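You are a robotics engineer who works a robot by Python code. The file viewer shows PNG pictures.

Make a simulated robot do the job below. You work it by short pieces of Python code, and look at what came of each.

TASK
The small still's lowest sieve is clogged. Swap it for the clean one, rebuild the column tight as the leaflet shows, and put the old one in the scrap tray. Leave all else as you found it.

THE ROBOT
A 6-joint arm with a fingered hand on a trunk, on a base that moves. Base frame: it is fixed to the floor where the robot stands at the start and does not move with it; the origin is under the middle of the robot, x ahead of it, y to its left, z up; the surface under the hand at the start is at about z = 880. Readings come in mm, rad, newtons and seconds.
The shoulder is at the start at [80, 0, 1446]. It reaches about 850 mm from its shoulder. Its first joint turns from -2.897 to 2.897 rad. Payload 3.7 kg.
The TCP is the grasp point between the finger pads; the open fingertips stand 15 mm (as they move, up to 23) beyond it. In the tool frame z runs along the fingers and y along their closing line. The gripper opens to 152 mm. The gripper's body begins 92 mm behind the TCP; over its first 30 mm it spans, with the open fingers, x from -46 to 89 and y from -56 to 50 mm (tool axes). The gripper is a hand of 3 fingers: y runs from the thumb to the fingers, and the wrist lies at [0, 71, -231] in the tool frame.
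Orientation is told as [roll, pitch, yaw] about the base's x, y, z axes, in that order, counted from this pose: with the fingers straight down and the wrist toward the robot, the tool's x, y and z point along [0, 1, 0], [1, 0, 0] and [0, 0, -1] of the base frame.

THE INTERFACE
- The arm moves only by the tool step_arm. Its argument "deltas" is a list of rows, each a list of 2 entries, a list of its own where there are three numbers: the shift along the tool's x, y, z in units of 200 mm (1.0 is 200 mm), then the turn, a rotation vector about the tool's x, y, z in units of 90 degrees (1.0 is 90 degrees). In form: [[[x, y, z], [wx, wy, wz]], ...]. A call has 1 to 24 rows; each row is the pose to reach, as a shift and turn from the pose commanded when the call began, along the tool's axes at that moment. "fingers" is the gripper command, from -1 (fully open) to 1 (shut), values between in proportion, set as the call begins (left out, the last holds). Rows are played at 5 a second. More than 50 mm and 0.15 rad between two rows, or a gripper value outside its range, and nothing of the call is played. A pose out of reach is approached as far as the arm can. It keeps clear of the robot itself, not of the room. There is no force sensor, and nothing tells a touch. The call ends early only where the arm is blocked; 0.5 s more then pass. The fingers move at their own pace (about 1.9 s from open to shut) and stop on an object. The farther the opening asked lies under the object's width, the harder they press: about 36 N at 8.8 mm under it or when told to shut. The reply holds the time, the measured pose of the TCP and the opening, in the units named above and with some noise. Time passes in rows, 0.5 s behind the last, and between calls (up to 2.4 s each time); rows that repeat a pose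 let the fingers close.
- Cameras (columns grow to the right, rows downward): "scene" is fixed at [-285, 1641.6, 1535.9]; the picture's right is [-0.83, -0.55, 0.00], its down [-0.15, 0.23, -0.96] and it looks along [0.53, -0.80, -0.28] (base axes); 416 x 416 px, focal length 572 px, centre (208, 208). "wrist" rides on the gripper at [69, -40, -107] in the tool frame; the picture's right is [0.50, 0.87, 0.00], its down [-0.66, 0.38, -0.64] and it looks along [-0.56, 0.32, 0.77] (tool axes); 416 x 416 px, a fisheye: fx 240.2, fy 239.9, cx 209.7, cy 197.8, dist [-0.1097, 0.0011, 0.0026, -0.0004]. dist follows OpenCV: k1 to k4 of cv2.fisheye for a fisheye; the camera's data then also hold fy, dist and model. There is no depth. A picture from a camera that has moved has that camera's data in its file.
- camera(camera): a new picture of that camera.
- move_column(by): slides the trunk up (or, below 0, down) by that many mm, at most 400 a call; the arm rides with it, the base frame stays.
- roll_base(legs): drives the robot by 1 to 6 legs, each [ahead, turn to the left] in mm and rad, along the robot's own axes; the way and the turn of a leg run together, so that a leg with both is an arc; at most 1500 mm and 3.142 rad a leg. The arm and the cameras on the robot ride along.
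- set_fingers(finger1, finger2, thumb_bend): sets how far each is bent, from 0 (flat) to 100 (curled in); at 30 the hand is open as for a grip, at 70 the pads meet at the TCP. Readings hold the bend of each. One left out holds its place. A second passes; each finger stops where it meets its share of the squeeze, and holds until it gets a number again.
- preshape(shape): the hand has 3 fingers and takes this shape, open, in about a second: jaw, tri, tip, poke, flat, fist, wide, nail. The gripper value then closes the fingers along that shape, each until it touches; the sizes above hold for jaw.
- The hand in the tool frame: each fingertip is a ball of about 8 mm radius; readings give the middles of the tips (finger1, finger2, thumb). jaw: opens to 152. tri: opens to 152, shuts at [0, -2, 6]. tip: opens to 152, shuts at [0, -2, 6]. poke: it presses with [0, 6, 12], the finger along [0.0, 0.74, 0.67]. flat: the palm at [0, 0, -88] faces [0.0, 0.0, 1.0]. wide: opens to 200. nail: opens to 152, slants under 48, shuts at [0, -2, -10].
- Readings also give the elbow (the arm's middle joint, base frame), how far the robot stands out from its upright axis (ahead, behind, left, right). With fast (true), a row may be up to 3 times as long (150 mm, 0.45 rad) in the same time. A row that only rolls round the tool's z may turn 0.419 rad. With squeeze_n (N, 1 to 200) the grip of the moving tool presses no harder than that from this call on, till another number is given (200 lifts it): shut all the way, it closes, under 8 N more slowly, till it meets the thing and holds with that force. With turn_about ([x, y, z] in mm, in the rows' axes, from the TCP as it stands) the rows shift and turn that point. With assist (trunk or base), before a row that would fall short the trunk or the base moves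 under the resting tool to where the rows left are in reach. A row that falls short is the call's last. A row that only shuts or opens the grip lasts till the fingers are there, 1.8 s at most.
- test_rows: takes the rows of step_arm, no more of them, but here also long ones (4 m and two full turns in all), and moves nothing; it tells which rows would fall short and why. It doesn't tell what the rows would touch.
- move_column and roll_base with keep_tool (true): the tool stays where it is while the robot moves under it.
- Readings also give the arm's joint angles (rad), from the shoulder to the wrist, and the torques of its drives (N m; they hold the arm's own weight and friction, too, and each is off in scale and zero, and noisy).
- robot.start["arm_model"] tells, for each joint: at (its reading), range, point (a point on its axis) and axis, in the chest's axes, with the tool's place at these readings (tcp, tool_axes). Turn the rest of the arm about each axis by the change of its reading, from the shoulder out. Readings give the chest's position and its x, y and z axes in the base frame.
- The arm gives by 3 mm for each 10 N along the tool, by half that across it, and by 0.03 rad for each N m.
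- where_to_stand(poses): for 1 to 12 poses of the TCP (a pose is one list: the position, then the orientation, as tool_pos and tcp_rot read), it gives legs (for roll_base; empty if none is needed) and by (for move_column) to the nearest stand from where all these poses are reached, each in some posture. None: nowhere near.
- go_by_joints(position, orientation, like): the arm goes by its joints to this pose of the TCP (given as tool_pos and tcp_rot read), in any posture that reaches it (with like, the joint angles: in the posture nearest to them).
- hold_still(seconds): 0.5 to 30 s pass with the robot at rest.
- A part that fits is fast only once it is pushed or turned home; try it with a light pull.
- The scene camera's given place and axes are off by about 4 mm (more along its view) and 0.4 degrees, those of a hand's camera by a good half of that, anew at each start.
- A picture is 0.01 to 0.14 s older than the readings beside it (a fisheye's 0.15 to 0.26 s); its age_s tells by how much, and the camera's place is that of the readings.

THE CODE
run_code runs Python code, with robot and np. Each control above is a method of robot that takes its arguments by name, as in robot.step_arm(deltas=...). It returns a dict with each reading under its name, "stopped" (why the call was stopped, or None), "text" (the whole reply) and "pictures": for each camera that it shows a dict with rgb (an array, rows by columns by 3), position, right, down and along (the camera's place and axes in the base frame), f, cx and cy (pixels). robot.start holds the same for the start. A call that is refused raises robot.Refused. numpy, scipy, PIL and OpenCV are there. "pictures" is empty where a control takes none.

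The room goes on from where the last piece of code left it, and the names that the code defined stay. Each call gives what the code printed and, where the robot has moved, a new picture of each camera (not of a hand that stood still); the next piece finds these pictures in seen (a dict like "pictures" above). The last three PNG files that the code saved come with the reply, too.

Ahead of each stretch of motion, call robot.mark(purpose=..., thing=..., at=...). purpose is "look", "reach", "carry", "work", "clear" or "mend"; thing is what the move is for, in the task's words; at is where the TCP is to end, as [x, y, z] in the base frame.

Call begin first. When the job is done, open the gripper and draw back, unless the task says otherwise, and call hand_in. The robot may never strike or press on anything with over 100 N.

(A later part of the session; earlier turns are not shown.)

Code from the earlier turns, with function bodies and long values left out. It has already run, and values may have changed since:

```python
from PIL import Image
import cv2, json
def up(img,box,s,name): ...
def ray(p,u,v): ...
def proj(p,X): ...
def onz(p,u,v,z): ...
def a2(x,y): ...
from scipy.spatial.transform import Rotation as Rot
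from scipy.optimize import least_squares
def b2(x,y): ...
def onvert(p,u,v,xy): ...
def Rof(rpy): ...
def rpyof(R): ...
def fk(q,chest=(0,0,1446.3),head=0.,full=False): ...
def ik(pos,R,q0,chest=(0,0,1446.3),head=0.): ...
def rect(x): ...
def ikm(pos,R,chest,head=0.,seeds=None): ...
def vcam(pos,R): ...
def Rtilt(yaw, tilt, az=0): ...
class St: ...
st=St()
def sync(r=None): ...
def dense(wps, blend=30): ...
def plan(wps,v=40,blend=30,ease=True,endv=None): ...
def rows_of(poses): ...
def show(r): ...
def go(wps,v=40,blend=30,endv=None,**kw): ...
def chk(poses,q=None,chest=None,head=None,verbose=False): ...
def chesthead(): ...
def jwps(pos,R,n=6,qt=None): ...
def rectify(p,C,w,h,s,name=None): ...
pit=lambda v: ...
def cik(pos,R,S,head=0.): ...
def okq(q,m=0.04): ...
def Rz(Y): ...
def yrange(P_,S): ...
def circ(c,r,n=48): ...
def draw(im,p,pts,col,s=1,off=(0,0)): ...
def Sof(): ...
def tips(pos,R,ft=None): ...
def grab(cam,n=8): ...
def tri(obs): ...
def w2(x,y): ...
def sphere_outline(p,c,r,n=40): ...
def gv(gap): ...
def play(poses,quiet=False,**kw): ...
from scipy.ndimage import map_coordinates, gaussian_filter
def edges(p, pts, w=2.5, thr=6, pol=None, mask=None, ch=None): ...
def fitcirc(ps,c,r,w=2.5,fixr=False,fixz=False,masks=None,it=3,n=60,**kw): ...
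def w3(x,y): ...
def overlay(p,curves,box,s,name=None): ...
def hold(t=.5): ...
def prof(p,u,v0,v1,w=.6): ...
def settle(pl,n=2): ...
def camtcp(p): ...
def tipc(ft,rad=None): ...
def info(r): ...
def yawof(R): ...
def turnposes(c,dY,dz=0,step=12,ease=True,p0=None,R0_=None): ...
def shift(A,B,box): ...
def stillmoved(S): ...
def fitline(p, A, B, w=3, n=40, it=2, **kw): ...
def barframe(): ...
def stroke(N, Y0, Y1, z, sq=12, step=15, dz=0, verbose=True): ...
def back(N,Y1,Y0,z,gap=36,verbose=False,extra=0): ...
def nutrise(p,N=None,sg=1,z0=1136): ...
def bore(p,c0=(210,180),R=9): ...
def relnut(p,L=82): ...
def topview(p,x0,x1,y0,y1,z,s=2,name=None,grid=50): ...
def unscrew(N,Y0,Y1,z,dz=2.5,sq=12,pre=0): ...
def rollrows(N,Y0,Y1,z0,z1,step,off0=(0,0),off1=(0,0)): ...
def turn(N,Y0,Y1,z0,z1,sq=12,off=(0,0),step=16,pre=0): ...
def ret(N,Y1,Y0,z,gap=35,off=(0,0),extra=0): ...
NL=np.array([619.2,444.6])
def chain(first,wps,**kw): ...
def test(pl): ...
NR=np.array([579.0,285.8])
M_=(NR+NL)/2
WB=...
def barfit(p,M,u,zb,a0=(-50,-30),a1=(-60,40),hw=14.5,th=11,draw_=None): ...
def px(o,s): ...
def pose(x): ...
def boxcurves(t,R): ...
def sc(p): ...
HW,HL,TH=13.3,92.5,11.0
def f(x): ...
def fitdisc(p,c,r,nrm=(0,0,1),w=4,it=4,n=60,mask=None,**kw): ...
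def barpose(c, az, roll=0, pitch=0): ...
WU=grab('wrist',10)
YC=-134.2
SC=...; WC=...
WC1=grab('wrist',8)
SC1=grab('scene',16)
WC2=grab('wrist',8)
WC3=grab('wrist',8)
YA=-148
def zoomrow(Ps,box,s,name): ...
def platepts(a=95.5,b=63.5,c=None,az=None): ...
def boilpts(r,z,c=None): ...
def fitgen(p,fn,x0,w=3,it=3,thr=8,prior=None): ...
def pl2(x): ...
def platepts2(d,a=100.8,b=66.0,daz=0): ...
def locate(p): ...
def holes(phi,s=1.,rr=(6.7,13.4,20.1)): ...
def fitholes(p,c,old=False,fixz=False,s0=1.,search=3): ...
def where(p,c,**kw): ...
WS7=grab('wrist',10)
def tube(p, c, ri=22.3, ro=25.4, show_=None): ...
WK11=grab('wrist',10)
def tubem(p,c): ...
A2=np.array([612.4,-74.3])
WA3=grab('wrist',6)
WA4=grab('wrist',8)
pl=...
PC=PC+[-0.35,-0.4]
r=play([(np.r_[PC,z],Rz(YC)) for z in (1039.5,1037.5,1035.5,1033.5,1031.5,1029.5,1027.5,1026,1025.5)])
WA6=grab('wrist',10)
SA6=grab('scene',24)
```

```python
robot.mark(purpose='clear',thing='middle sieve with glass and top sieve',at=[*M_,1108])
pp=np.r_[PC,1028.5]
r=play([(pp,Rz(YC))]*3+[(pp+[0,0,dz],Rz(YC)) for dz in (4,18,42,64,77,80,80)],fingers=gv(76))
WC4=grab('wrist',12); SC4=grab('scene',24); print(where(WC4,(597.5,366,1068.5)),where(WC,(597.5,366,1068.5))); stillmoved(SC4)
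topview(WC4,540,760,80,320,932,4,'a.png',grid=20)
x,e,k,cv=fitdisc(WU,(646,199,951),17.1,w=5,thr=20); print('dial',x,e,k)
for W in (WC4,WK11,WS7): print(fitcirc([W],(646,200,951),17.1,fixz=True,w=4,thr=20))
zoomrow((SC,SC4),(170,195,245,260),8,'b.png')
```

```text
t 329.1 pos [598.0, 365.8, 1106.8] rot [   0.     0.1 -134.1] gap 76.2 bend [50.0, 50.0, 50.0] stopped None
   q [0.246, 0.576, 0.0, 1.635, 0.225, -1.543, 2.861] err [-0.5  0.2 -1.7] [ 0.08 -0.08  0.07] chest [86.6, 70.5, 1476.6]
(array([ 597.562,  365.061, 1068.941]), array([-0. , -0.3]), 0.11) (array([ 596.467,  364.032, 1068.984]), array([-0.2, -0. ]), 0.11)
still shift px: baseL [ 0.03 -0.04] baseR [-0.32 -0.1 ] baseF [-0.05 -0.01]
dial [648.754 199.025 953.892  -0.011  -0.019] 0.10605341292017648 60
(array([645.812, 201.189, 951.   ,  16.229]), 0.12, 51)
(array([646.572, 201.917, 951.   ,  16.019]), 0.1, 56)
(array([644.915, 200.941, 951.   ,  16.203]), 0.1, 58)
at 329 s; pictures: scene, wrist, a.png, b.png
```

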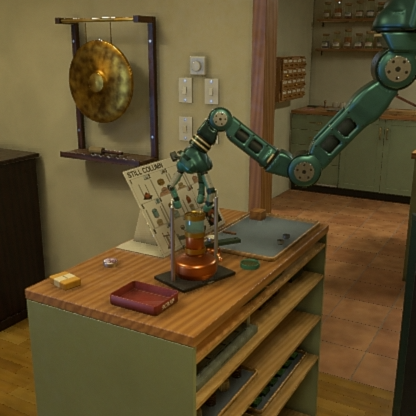

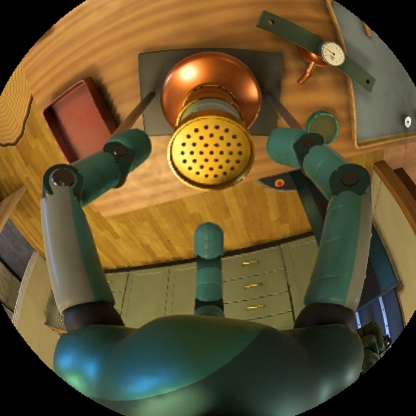

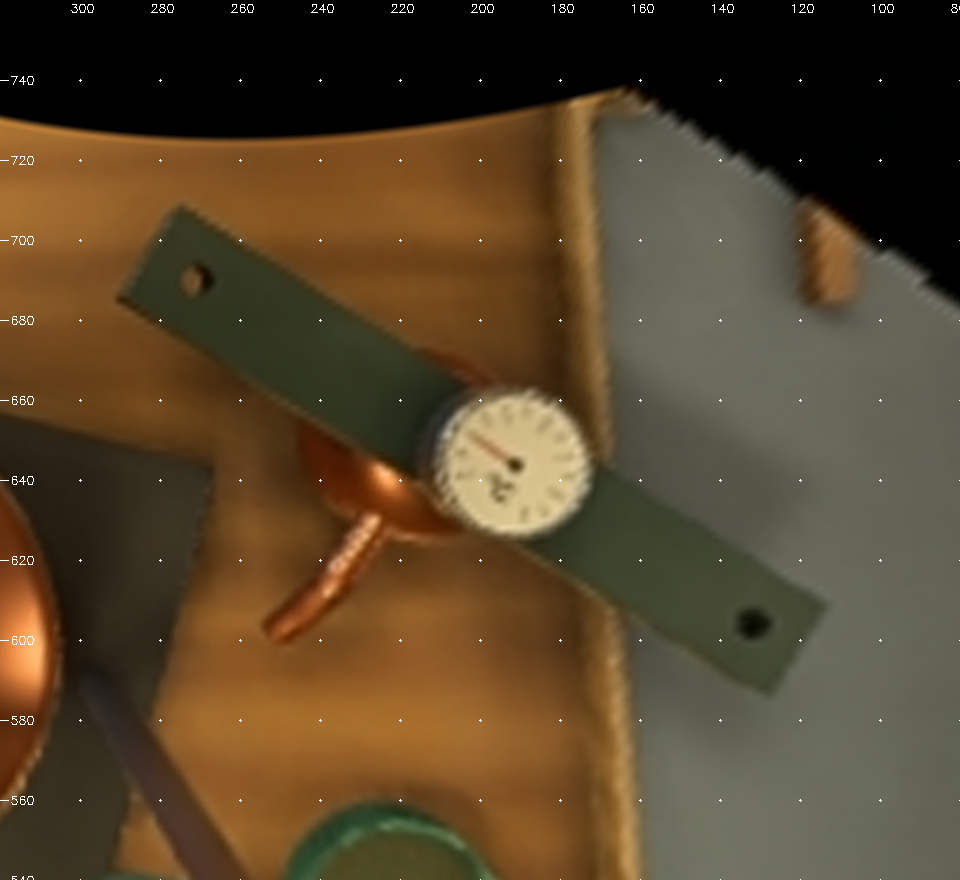

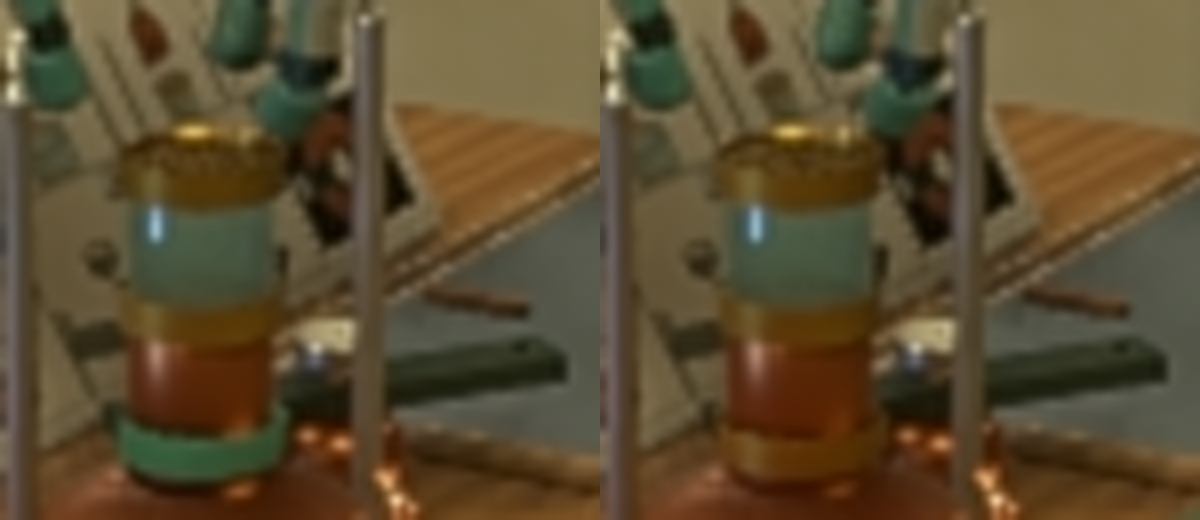

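```python
U2=np.array([647.8,200.0]); YU=58.2-210
pl=plan([((*PC,1170),Rz(YC)),((640,230,1168),Rz(-147)),((*U2,1090),Rz(YU)),((*U2,975),Rz(YU))],v=42,blend=35,endv=(6,8))
if test(pl):
    robot.mark(purpose='reach',thing='head with bar and gauge',at=[*U2,953])
    r=play(settle(pl,2),fingers=gv(52)); WU2=grab('wrist',12); print(camtcp(WU2)[0])
    x,e,k,cv=fitdisc(WU2,(647.5,200,951.5),17.1,w=4,thr=20); print('dial',x,e,k)
    overlay(WU2,[cv],(50,60,370,240),4,'a.png')
```

```text
worst 0.0 margin 0.1 dq 0.13 end q [ 0.59  0.44  0.    1.35  0.27 -1.15  2.72]
12 rows ok
t 331.9 pos [649.4, 201.8, 974.1] rot [   0.2    0.1 -151.6] gap 52.4 bend [57.0, 56.0, 56.0] stopped None
   q [0.59, 0.443, 0.0, 1.332, 0.274, -1.129, 2.716] err [ 1.6  1.8 -0.9] [-0.12 -0.13  0.2 ] chest [86.5, 70.3, 1476.6]
[649.012 201.03  972.06 ]
dial [646.415 201.951 947.459  -0.017  -0.028] 0.21939062870617193 58
at 332 s; pictures: scene, wrist, a.png
```

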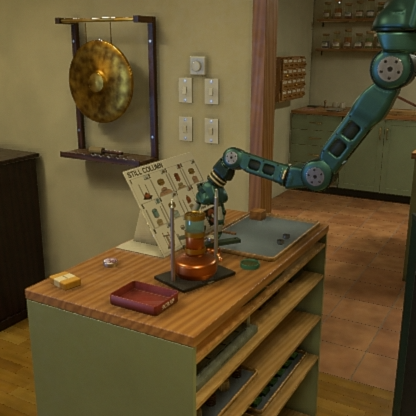

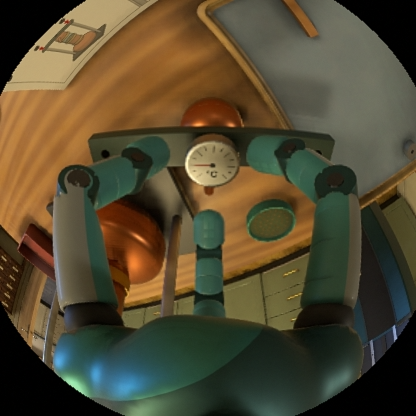

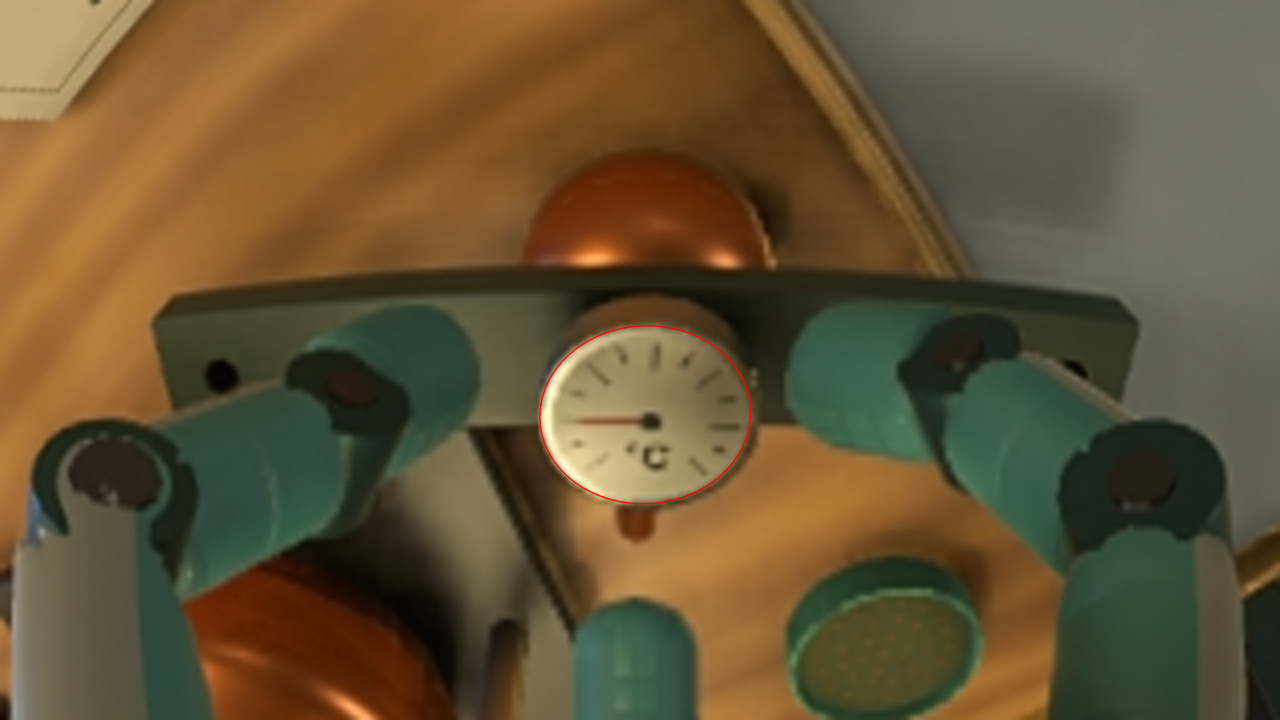

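```python
def barR(x):
    a=np.radians(x[3]); F=np.array([[np.sin(a),-np.cos(a),0],[np.cos(a),np.sin(a),0],[0,0,1]]).T
    return F@Rot.from_rotvec(np.radians([x[4],x[5],0])).as_matrix()
def handmask(p):
    F=gaussian_filter(p['f64'],(1,1,0)); m=((F[...,1]>F[...,0]*1.25)&(F[...,2]>F[...,0]*1.0)).astype(np.uint8); return cv2.dilate(m,np.ones((5,5),np.uint8))
def barcurves(x):
    R=barR(x); t=x[:3]
    segs=[((HW,-HL+2,-TH),(HW,HL-2,-TH),70),((HW,-HL+2,0),(HW,HL-2,0),70),((-HW,-HL+2,0),(-HW,HL-2,0),70),((HW-2,HL,0),(-HW+2,HL,0),12),((HW-2,-HL,0),(-HW+2,-HL,0),12)]
    return [t+np.linspace(a,b,k)@R.T for a,b,k in segs]
def fitbar(p,x0,w=3,show_=None,box=(60,80,360,230),use=(0,1,2,3,4)):
    x=np.array(x0,float); hm=handmask(p)
    for k in range(4):
        C=barcurves(x); E=[]
        for j,c in enumerate(C):
            uv=proj(p,c).round().astype(int); m=hm[uv[:,1].clip(0,415),uv[:,0].clip(0,415)]==0
            if j in(1,2): m&=np.abs(np.linspace(-HL,HL,len(c)))>23
            if j==2: m&=np.abs(np.linspace(-HL,HL,len(c)))<36
            if j not in use: m&=False
            E.append(edges(p,c,w if k==0 else 1.6,thr=6,mask=m))
        s=least_squares(lambda y:np.r_[np.concatenate([((proj(p,c[e[0]])-e[1])*e[2]).sum(1) for c,e in zip(barcurves(y),E)]),y[5]*.5],x,loss='cauchy',f_scale=.25); x=s.x
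    if show_: overlay(p,barcurves(x)+[x[:3]+circ((0,sg*82,0),3.6)@barR(x).T for sg in(1,-1)],box,4.4,show_)
    return x,round(float(np.median(np.abs(s.fun))),2),[len(e[0]) for e in E]
xb=fitbar(WU2,(647.5,201.5,932,58.2,0,0),show_='a.png'); print(xb)
print(fitbar(WB,(599.1,365.5,1124.5,75.8,0,0),show_='b.png'))
for W,c in ((WU2,(647,201.5,950)),(WB,(599.1,365.8,1142))): print(fitcirc([W],c,16.0,fixr=True,w=2.5,thr=10,pol=1),fitcirc([W],c,16.0,fixr=True,w=2.5,thr=10,pol=-1))
```

```text
(array([650.501, 200.127, 935.049,  58.526,  -0.885,  -1.533]), 0.17, [70, 40, 4, 10, 9])
(array([ 599.562,  366.86 , 1124.545,   75.556,    0.041,   -0.44 ]), 0.15, [41, 21, 8, 7, 0])
(array([650.69 , 199.53 , 955.523,  16.   ]), 0.19, 57) (array([641.543, 205.141, 938.439,  16.   ]), 0.11, 34)
(array([ 604.745,  363.518, 1150.569,   16.   ]), 0.2, 60) (array([ 593.425,  368.248, 1133.466,   16.   ]), 0.1, 42)
at 332 s; pictures: a.png, b.png
```

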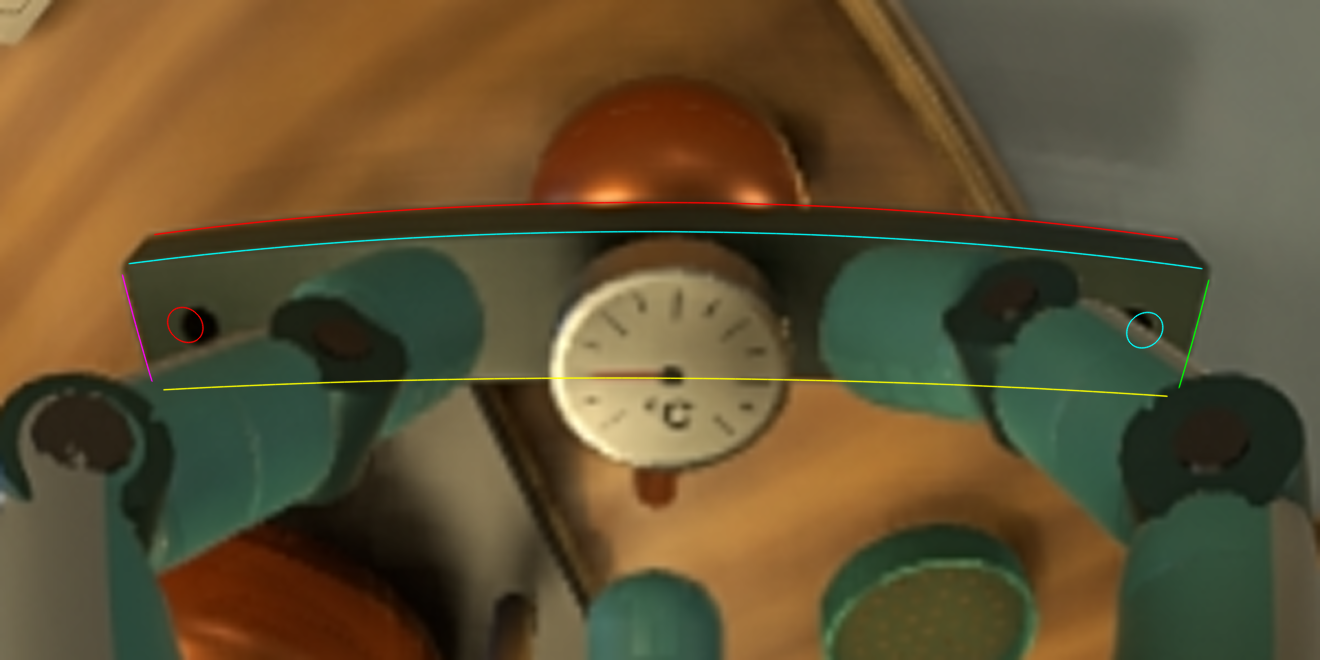

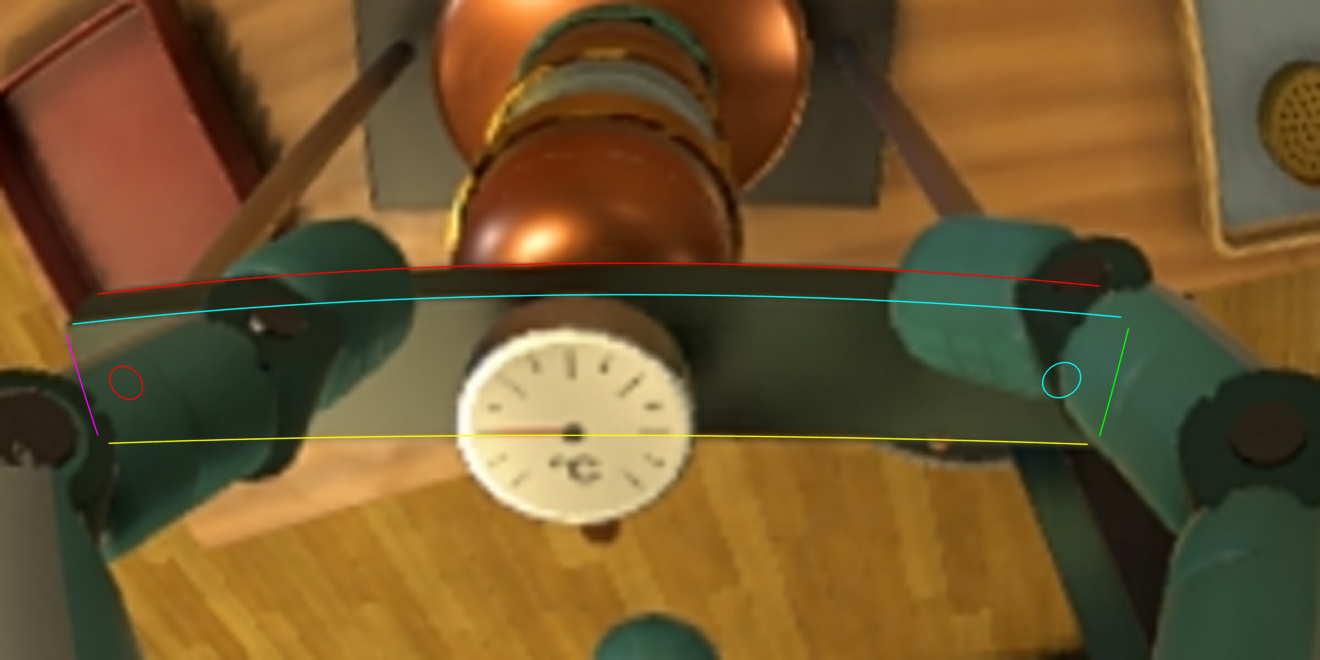

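```python
HL,HW,TH=94.7,13.7,11.5
print(fitbar(WU2,(648.3,201.2,931.5,58.5,0,0)))
U2=np.array([647.3,199.8])
r=play(plan([((*U2,952.8),Rz(YU))],v=10,endv=(4,5)),fingers=gv(46))
r=play([(st.pos,st.R)]*4,fingers=1,squeeze_n=22); info(r)
WU3=grab('wrist',10); SU3=grab('scene',16)
robot.mark(purpose='carry',thing='head with bar and gauge',at=[*M_,1144])
p=st.pos.copy()
r=play([(p+[0,0,dz],Rz(YU)) for dz in (2,5,8,9,9)]); info(r)
WU4=grab('wrist',10); SU4=grab('scene',16)
x0,y0,x1,y1=70,90,350,225
Image.fromarray(np.vstack([cv2.resize(W['rgb'][y0:y1,x0:x1],None,fx=4,fy=4,interpolation=cv2.INTER_CUBIC) for W in (WU3,WU4)])).save('a.png'); zoomrow((SU3,SU4),(195,220,250,270),11,'b.png')
```

```text
(array([649.013, 201.566, 931.524,  58.693,  -1.277,  -1.339]), 0.12, [70, 41, 7, 10, 9])
t 333.2 pos [648.2, 199.9, 951.6] rot [   0.2    0.1 -151.6] gap 46.1 bend [58.0, 58.0, 58.0] stopped None
   q [0.593, 0.435, 0.0, 1.269, 0.286, -1.059, 2.69] err [ 0.9  0.1 -1.2] [-0.12 -0.13  0.2 ] chest [86.9, 70.4, 1476.6]
t 334.6 pos [648.2, 200.3, 951.3] rot [   0.2    0.1 -151.6] gap 30.6 bend [62.0, 64.0, 62.0] stopped None
   q [0.592, 0.435, 0.0, 1.267, 0.286, -1.058, 2.69] err [ 0.9  0.5 -1.5] [-0.12 -0.13  0.2 ] chest [86.7, 70.6, 1476.6]
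   tips [[21.2, 11.8, 5.8], [-18.1, 10.8, 5.2], [0.1, -22.7, 6.6]] centre [ 1.8 -0.1] dia 29.4 world [649.1 198.7 945.3] tq [0.87, 12.18, 0.82, 1.77, 0.05, 0.75, -0.04]
t 335.9 pos [648.4, 199.5, 960.3] rot [   0.2    0.1 -151.7] gap 30.6 bend [62.0, 64.0, 62.0] stopped None
   q [0.592, 0.436, 0.0, 1.302, 0.281, -1.093, 2.702] err [ 1.1 -0.3 -1.5] [-0.12 -0.13  0.08] chest [87.0, 71.4, 1477.1]
   tips [[21.2, 12.2, 5.6], [-18.1, 10.8, 5.2], [0.1, -22.7, 6.6]] centre [2. 0.] dia 29.6 world [649.3 197.8 954.3] tq [0.47, 14.23, 0.13, 3.24, 0.26, 0.89, 0.11]
at 336 s; pictures: scene, wrist, a.png, b.png
```

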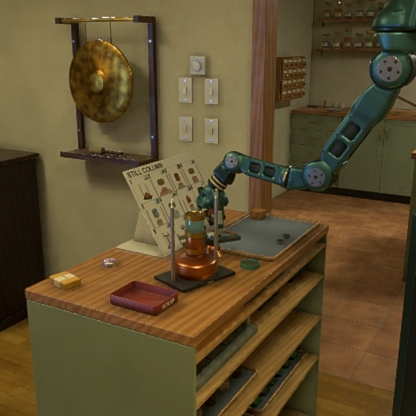

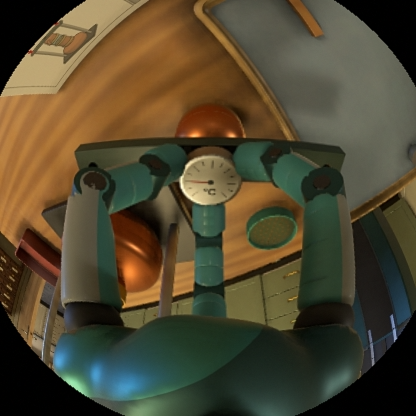

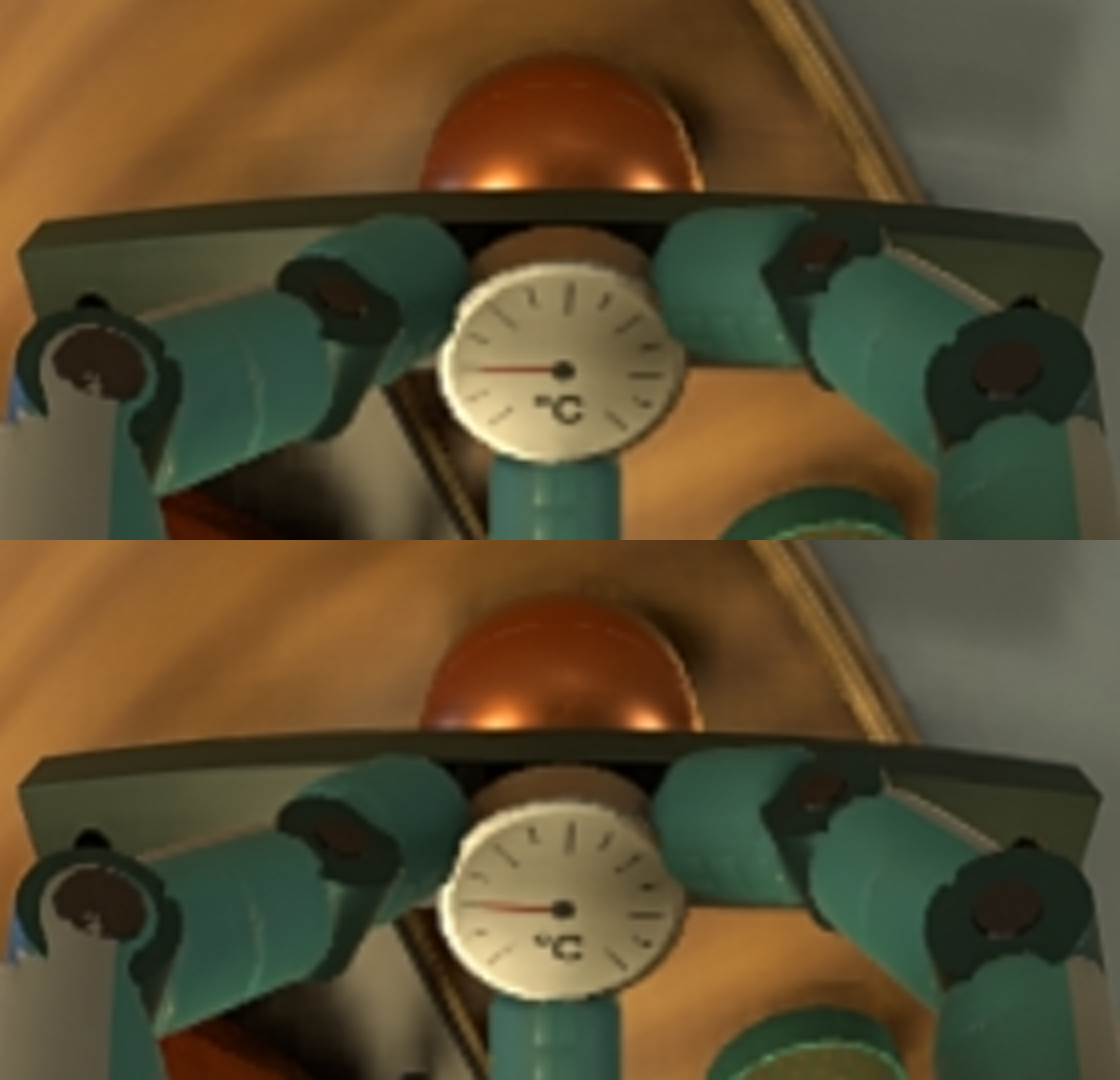

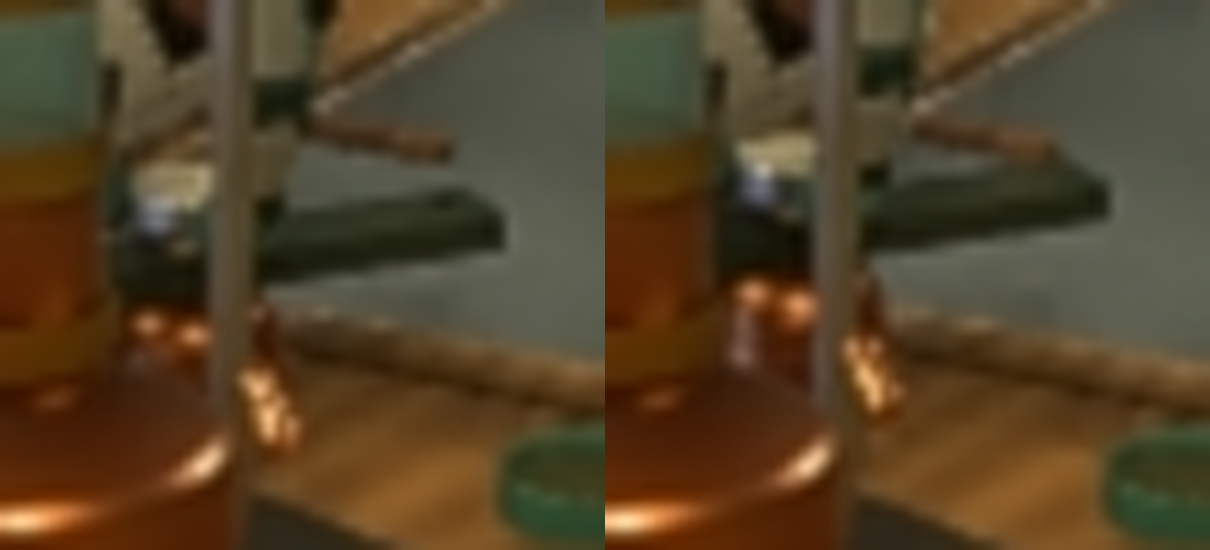

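```python
xb=fitbar(WU4,(648.7,200.3,941,58.6,-1.2,-1)); print(xb)
pT,RT=camtcp(WU4); print('bar rel TCP',xb[0][:3]-pT,'az rel yaw',xb[0][3]-yawof(RT))
YH=75.75-(xb[0][3]-yawof(st.R)); print(YH)
PH=M_+[-0.5,0.2]
pl=plan([((*U2,1225),Rz(YU)),((*PH,1228),Rz(YH)),((*PH,1204),Rz(YH))],v=26,blend=45,endv=(5,6))
if test(pl):
    r=play(settle(pl,2)); info(r); WH=grab('wrist',12); SH=grab('scene',24)
    up(WH['rgb'],(60,50,360,230),4.4,'a.png'); up(SH['rgb'],(155,145,240,230),12,'b.png')
```

```text
(array([649.987, 201.484, 940.402,  58.194,  -1.148,  -0.311]), 0.16, [70, 37, 6, 10, 7])
bar rel TCP [  1.46    1.153 -19.788] az rel yaw 209.96546576533294
-134.2439426789506
worst 0.0 margin 0.06 dq 0.08 end q [ 0.25  0.74  0.    1.74  0.23 -1.81  2.92]
21 rows ok
t 341.6 pos [598.7, 366.0, 1202.9] rot [  -0.1    0.1 -134. ] gap 30.6 bend [62.0, 64.0, 62.0] stopped None
   q [0.246, 0.742, 0.0, 1.738, 0.232, -1.806, 2.922] err [ 0.1  0.6 -1.1] [0.12 0.04 0.23] chest [86.8, 71.7, 1477.1]
   tips [[20.2, 12.4, 5.6], [-18.1, 10.8, 5.2], [0.1, -22.7, 6.6]] centre [ 1.5 -0.2] dia 29.0 world [ 600.   365.1 1196.9] tq [0.43, 15.9, 0.45, 1.72, 0.21, 0.97, 0.04]
at 342 s; pictures: scene, wrist, a.png, b.png
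```

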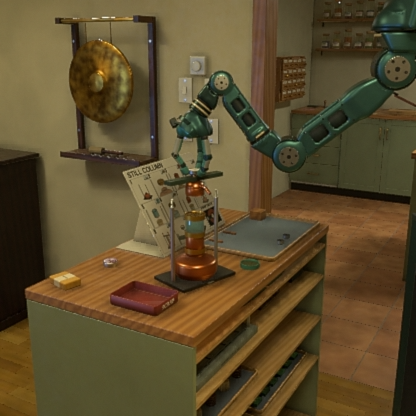

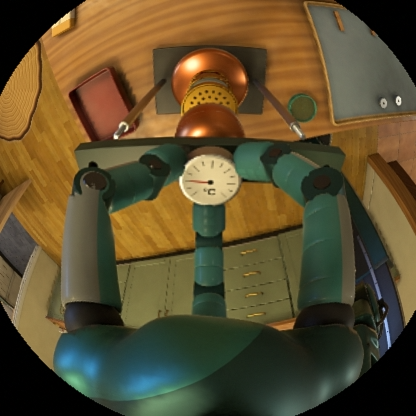

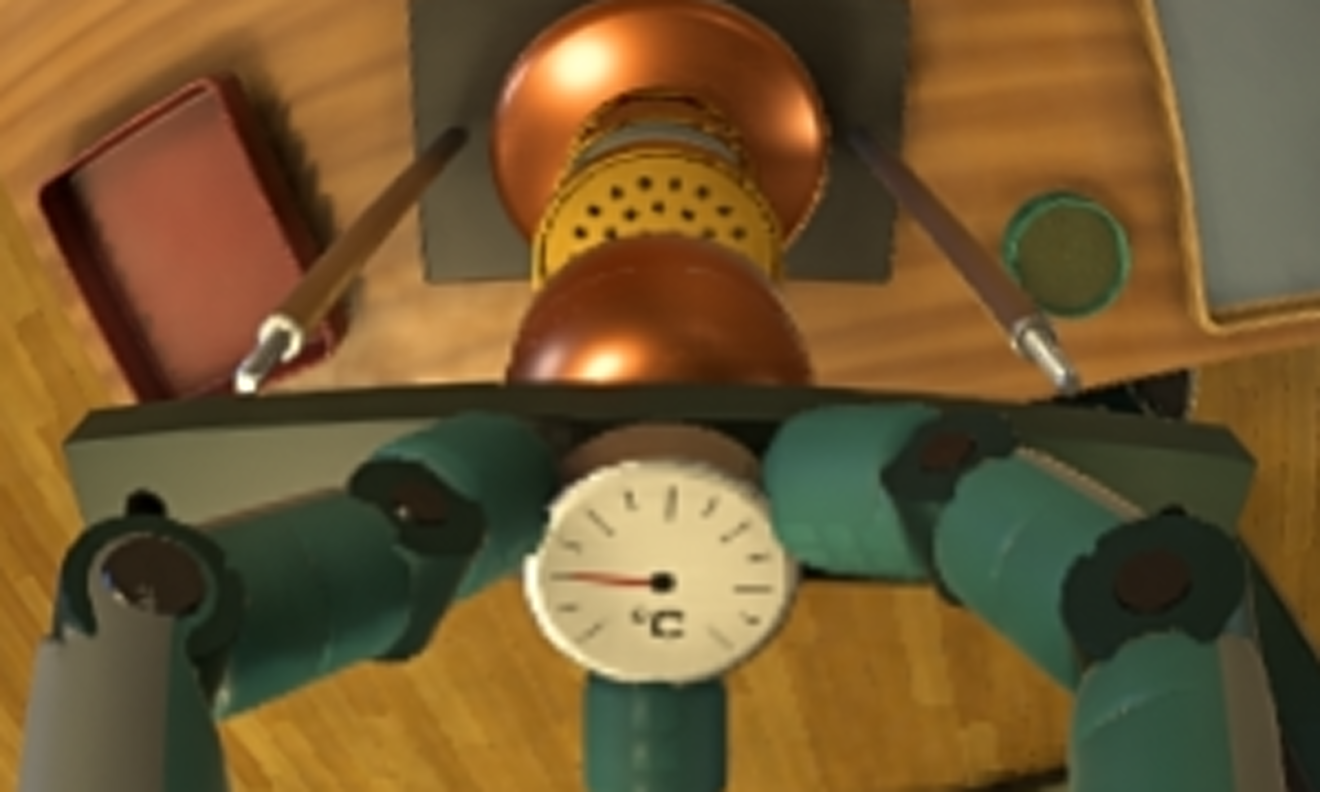

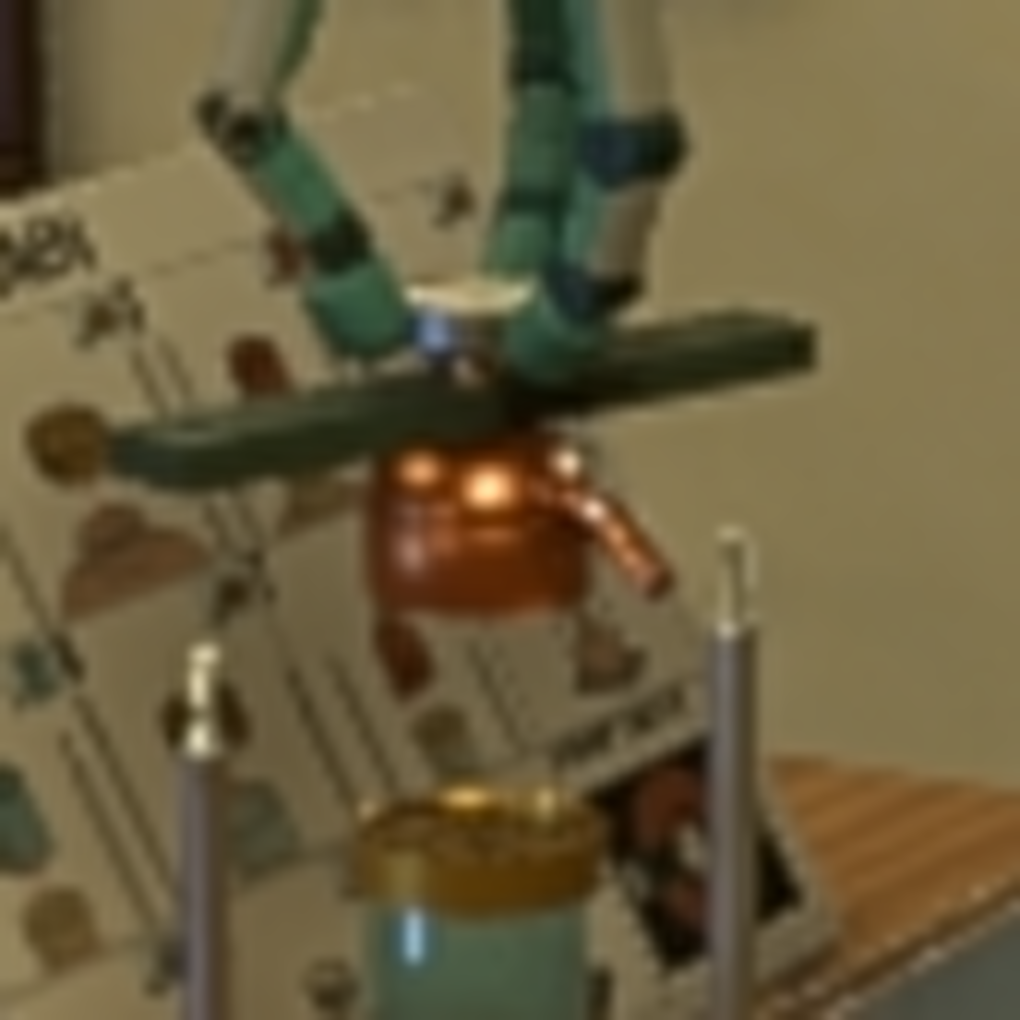

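```python
import inspect
print(st.pos, yawof(st.R))
```

```text
[ 598.6  365.4 1204. ] -134.2439426789506
at 342 s; pictures: none, as the robot has not moved
```

```python
x,e,k=fitbar(WH,(600,366,1183,75.5,-1,0),show_=False); print(x.round(2),e,k)
print(locate(WH))
im=overlay(WH,barcurves(x),(0,0,416,416),3,'a.png')
Image.fromarray(cv2.resize(WH['rgb'],None,fx=3,fy=3,interpolation=cv2.INTER_CUBIC)).save('b.png')
Image.fromarray(cv2.resize(SH['rgb'],None,fx=3,fy=3,interpolation=cv2.INTER_CUBIC)).save('c.png')
```

```text
[ 599.61  365.12 1183.35   74.59    0.63   -0.  ] 0.19 [65, 37, 6, 10, 6]
(array([ 0.961,  1.178, -1.161, -0.099]), 0.2, 101)
at 342 s; pictures: a.png, b.png, c.png
```

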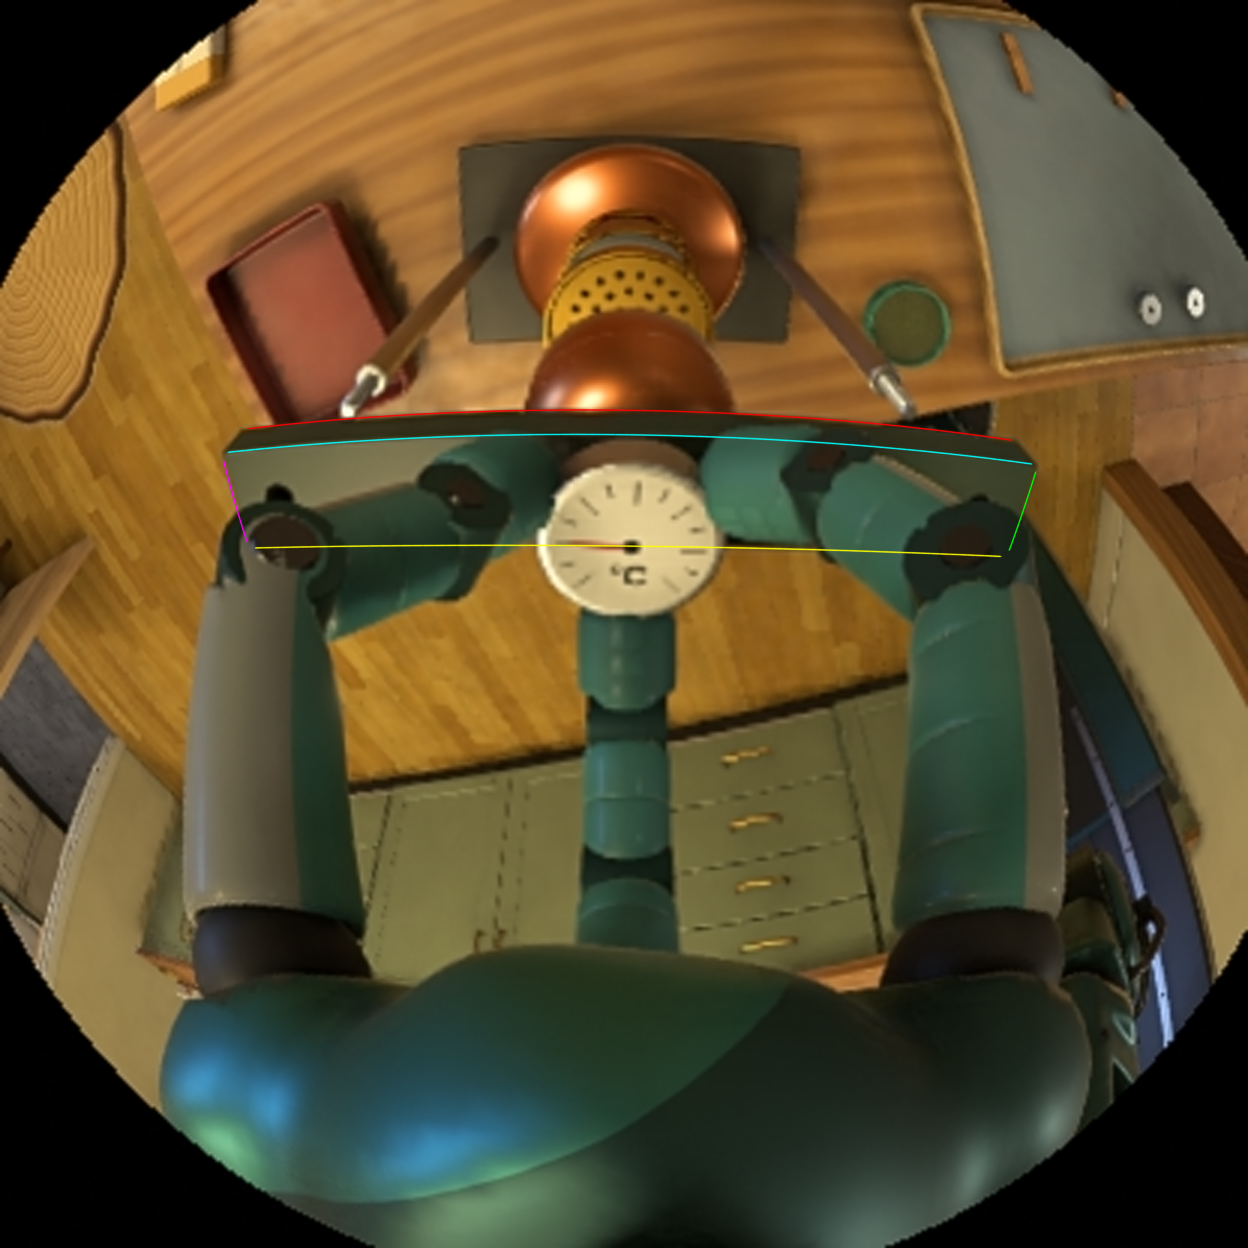

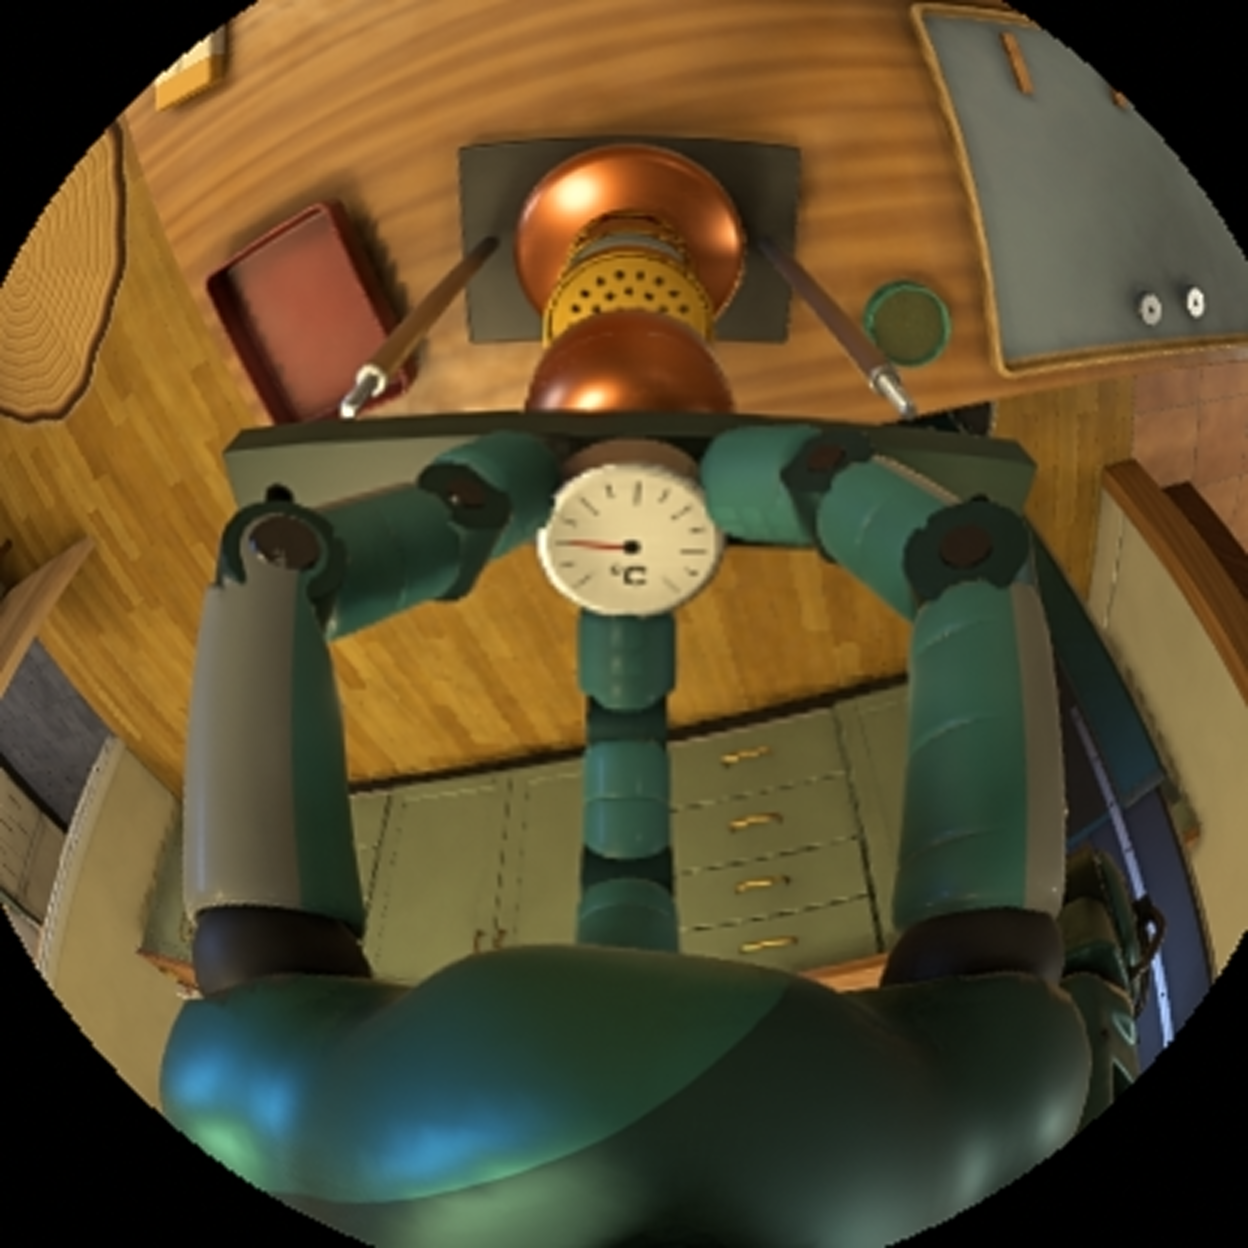

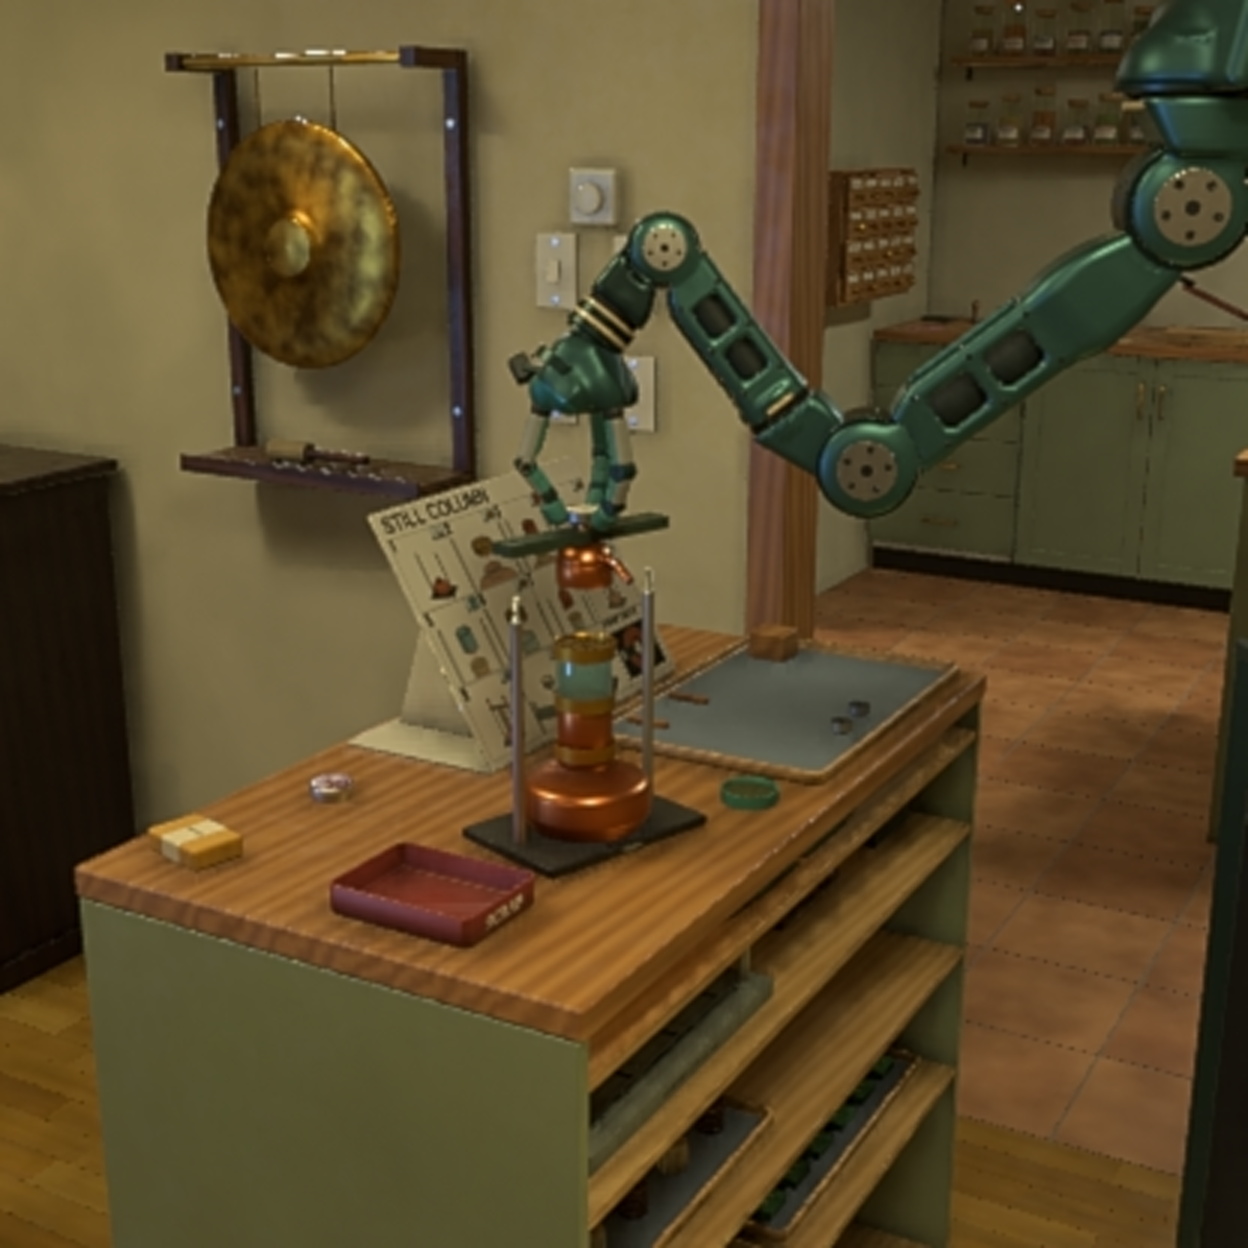

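```python
xb,e,k=fitbar(WB,(599,365,1124.5,75.8,0,0),show_='a.png',box=(60,60,360,230)); print('WB bar',xb.round(2),e,k,'loc',locate(WB),'tcp',camtcp(WB)[0].round(1),yawof(camtcp(WB)[1]))
xh,e,k=fitbar(WH,(600,366,1183,75.5,-1,0),show_='b.png',box=(60,60,360,230)); print('WH bar',xh.round(2),e,k,'loc',locate(WH),'tcp',camtcp(WH)[0].round(1),yawof(camtcp(WH)[1]))
d=locate(WH)[0]
cs=[]
for N in (NL,NR):
    for z,r_ in ((1134.5,2.7),(1113,5.5),(1113,3)):
        cs.append(circ(np.r_[N,z]+d[:3],r_))
    cs.append(np.linspace(np.r_[N,890],np.r_[N,1134.5],30)+d[:3])
a=overlay(WH,[],(100,110,140,150),14); b=overlay(WH,[],(278,110,318,150),14)
a2=overlay(WH,cs,(100,110,140,150),14); b2=overlay(WH,cs,(278,110,318,150),14)
Image.fromarray(np.vstack([np.hstack([a,b]),np.hstack([a2,b2])])).save('c.png')
```

```text
WB bar [ 596.96  367.98 1120.04   75.21    0.71   -0.21] 0.14 [42, 21, 10, 7, 0] loc (array([ 1.035,  1.604,  0.762, -0.069]), 0.12, 101) tcp [ 604.3  351.1 1160. ] -134.0353411601593
WH bar [ 599.61  365.12 1183.35   74.59    0.63   -0.  ] 0.19 [65, 37, 6, 10, 6] loc (array([ 0.961,  1.178, -1.161, -0.099]), 0.2, 101) tcp [ 599.   365.9 1202.8] -134.07977897801112
at 342 s; pictures: a.png, b.png, c.png
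```

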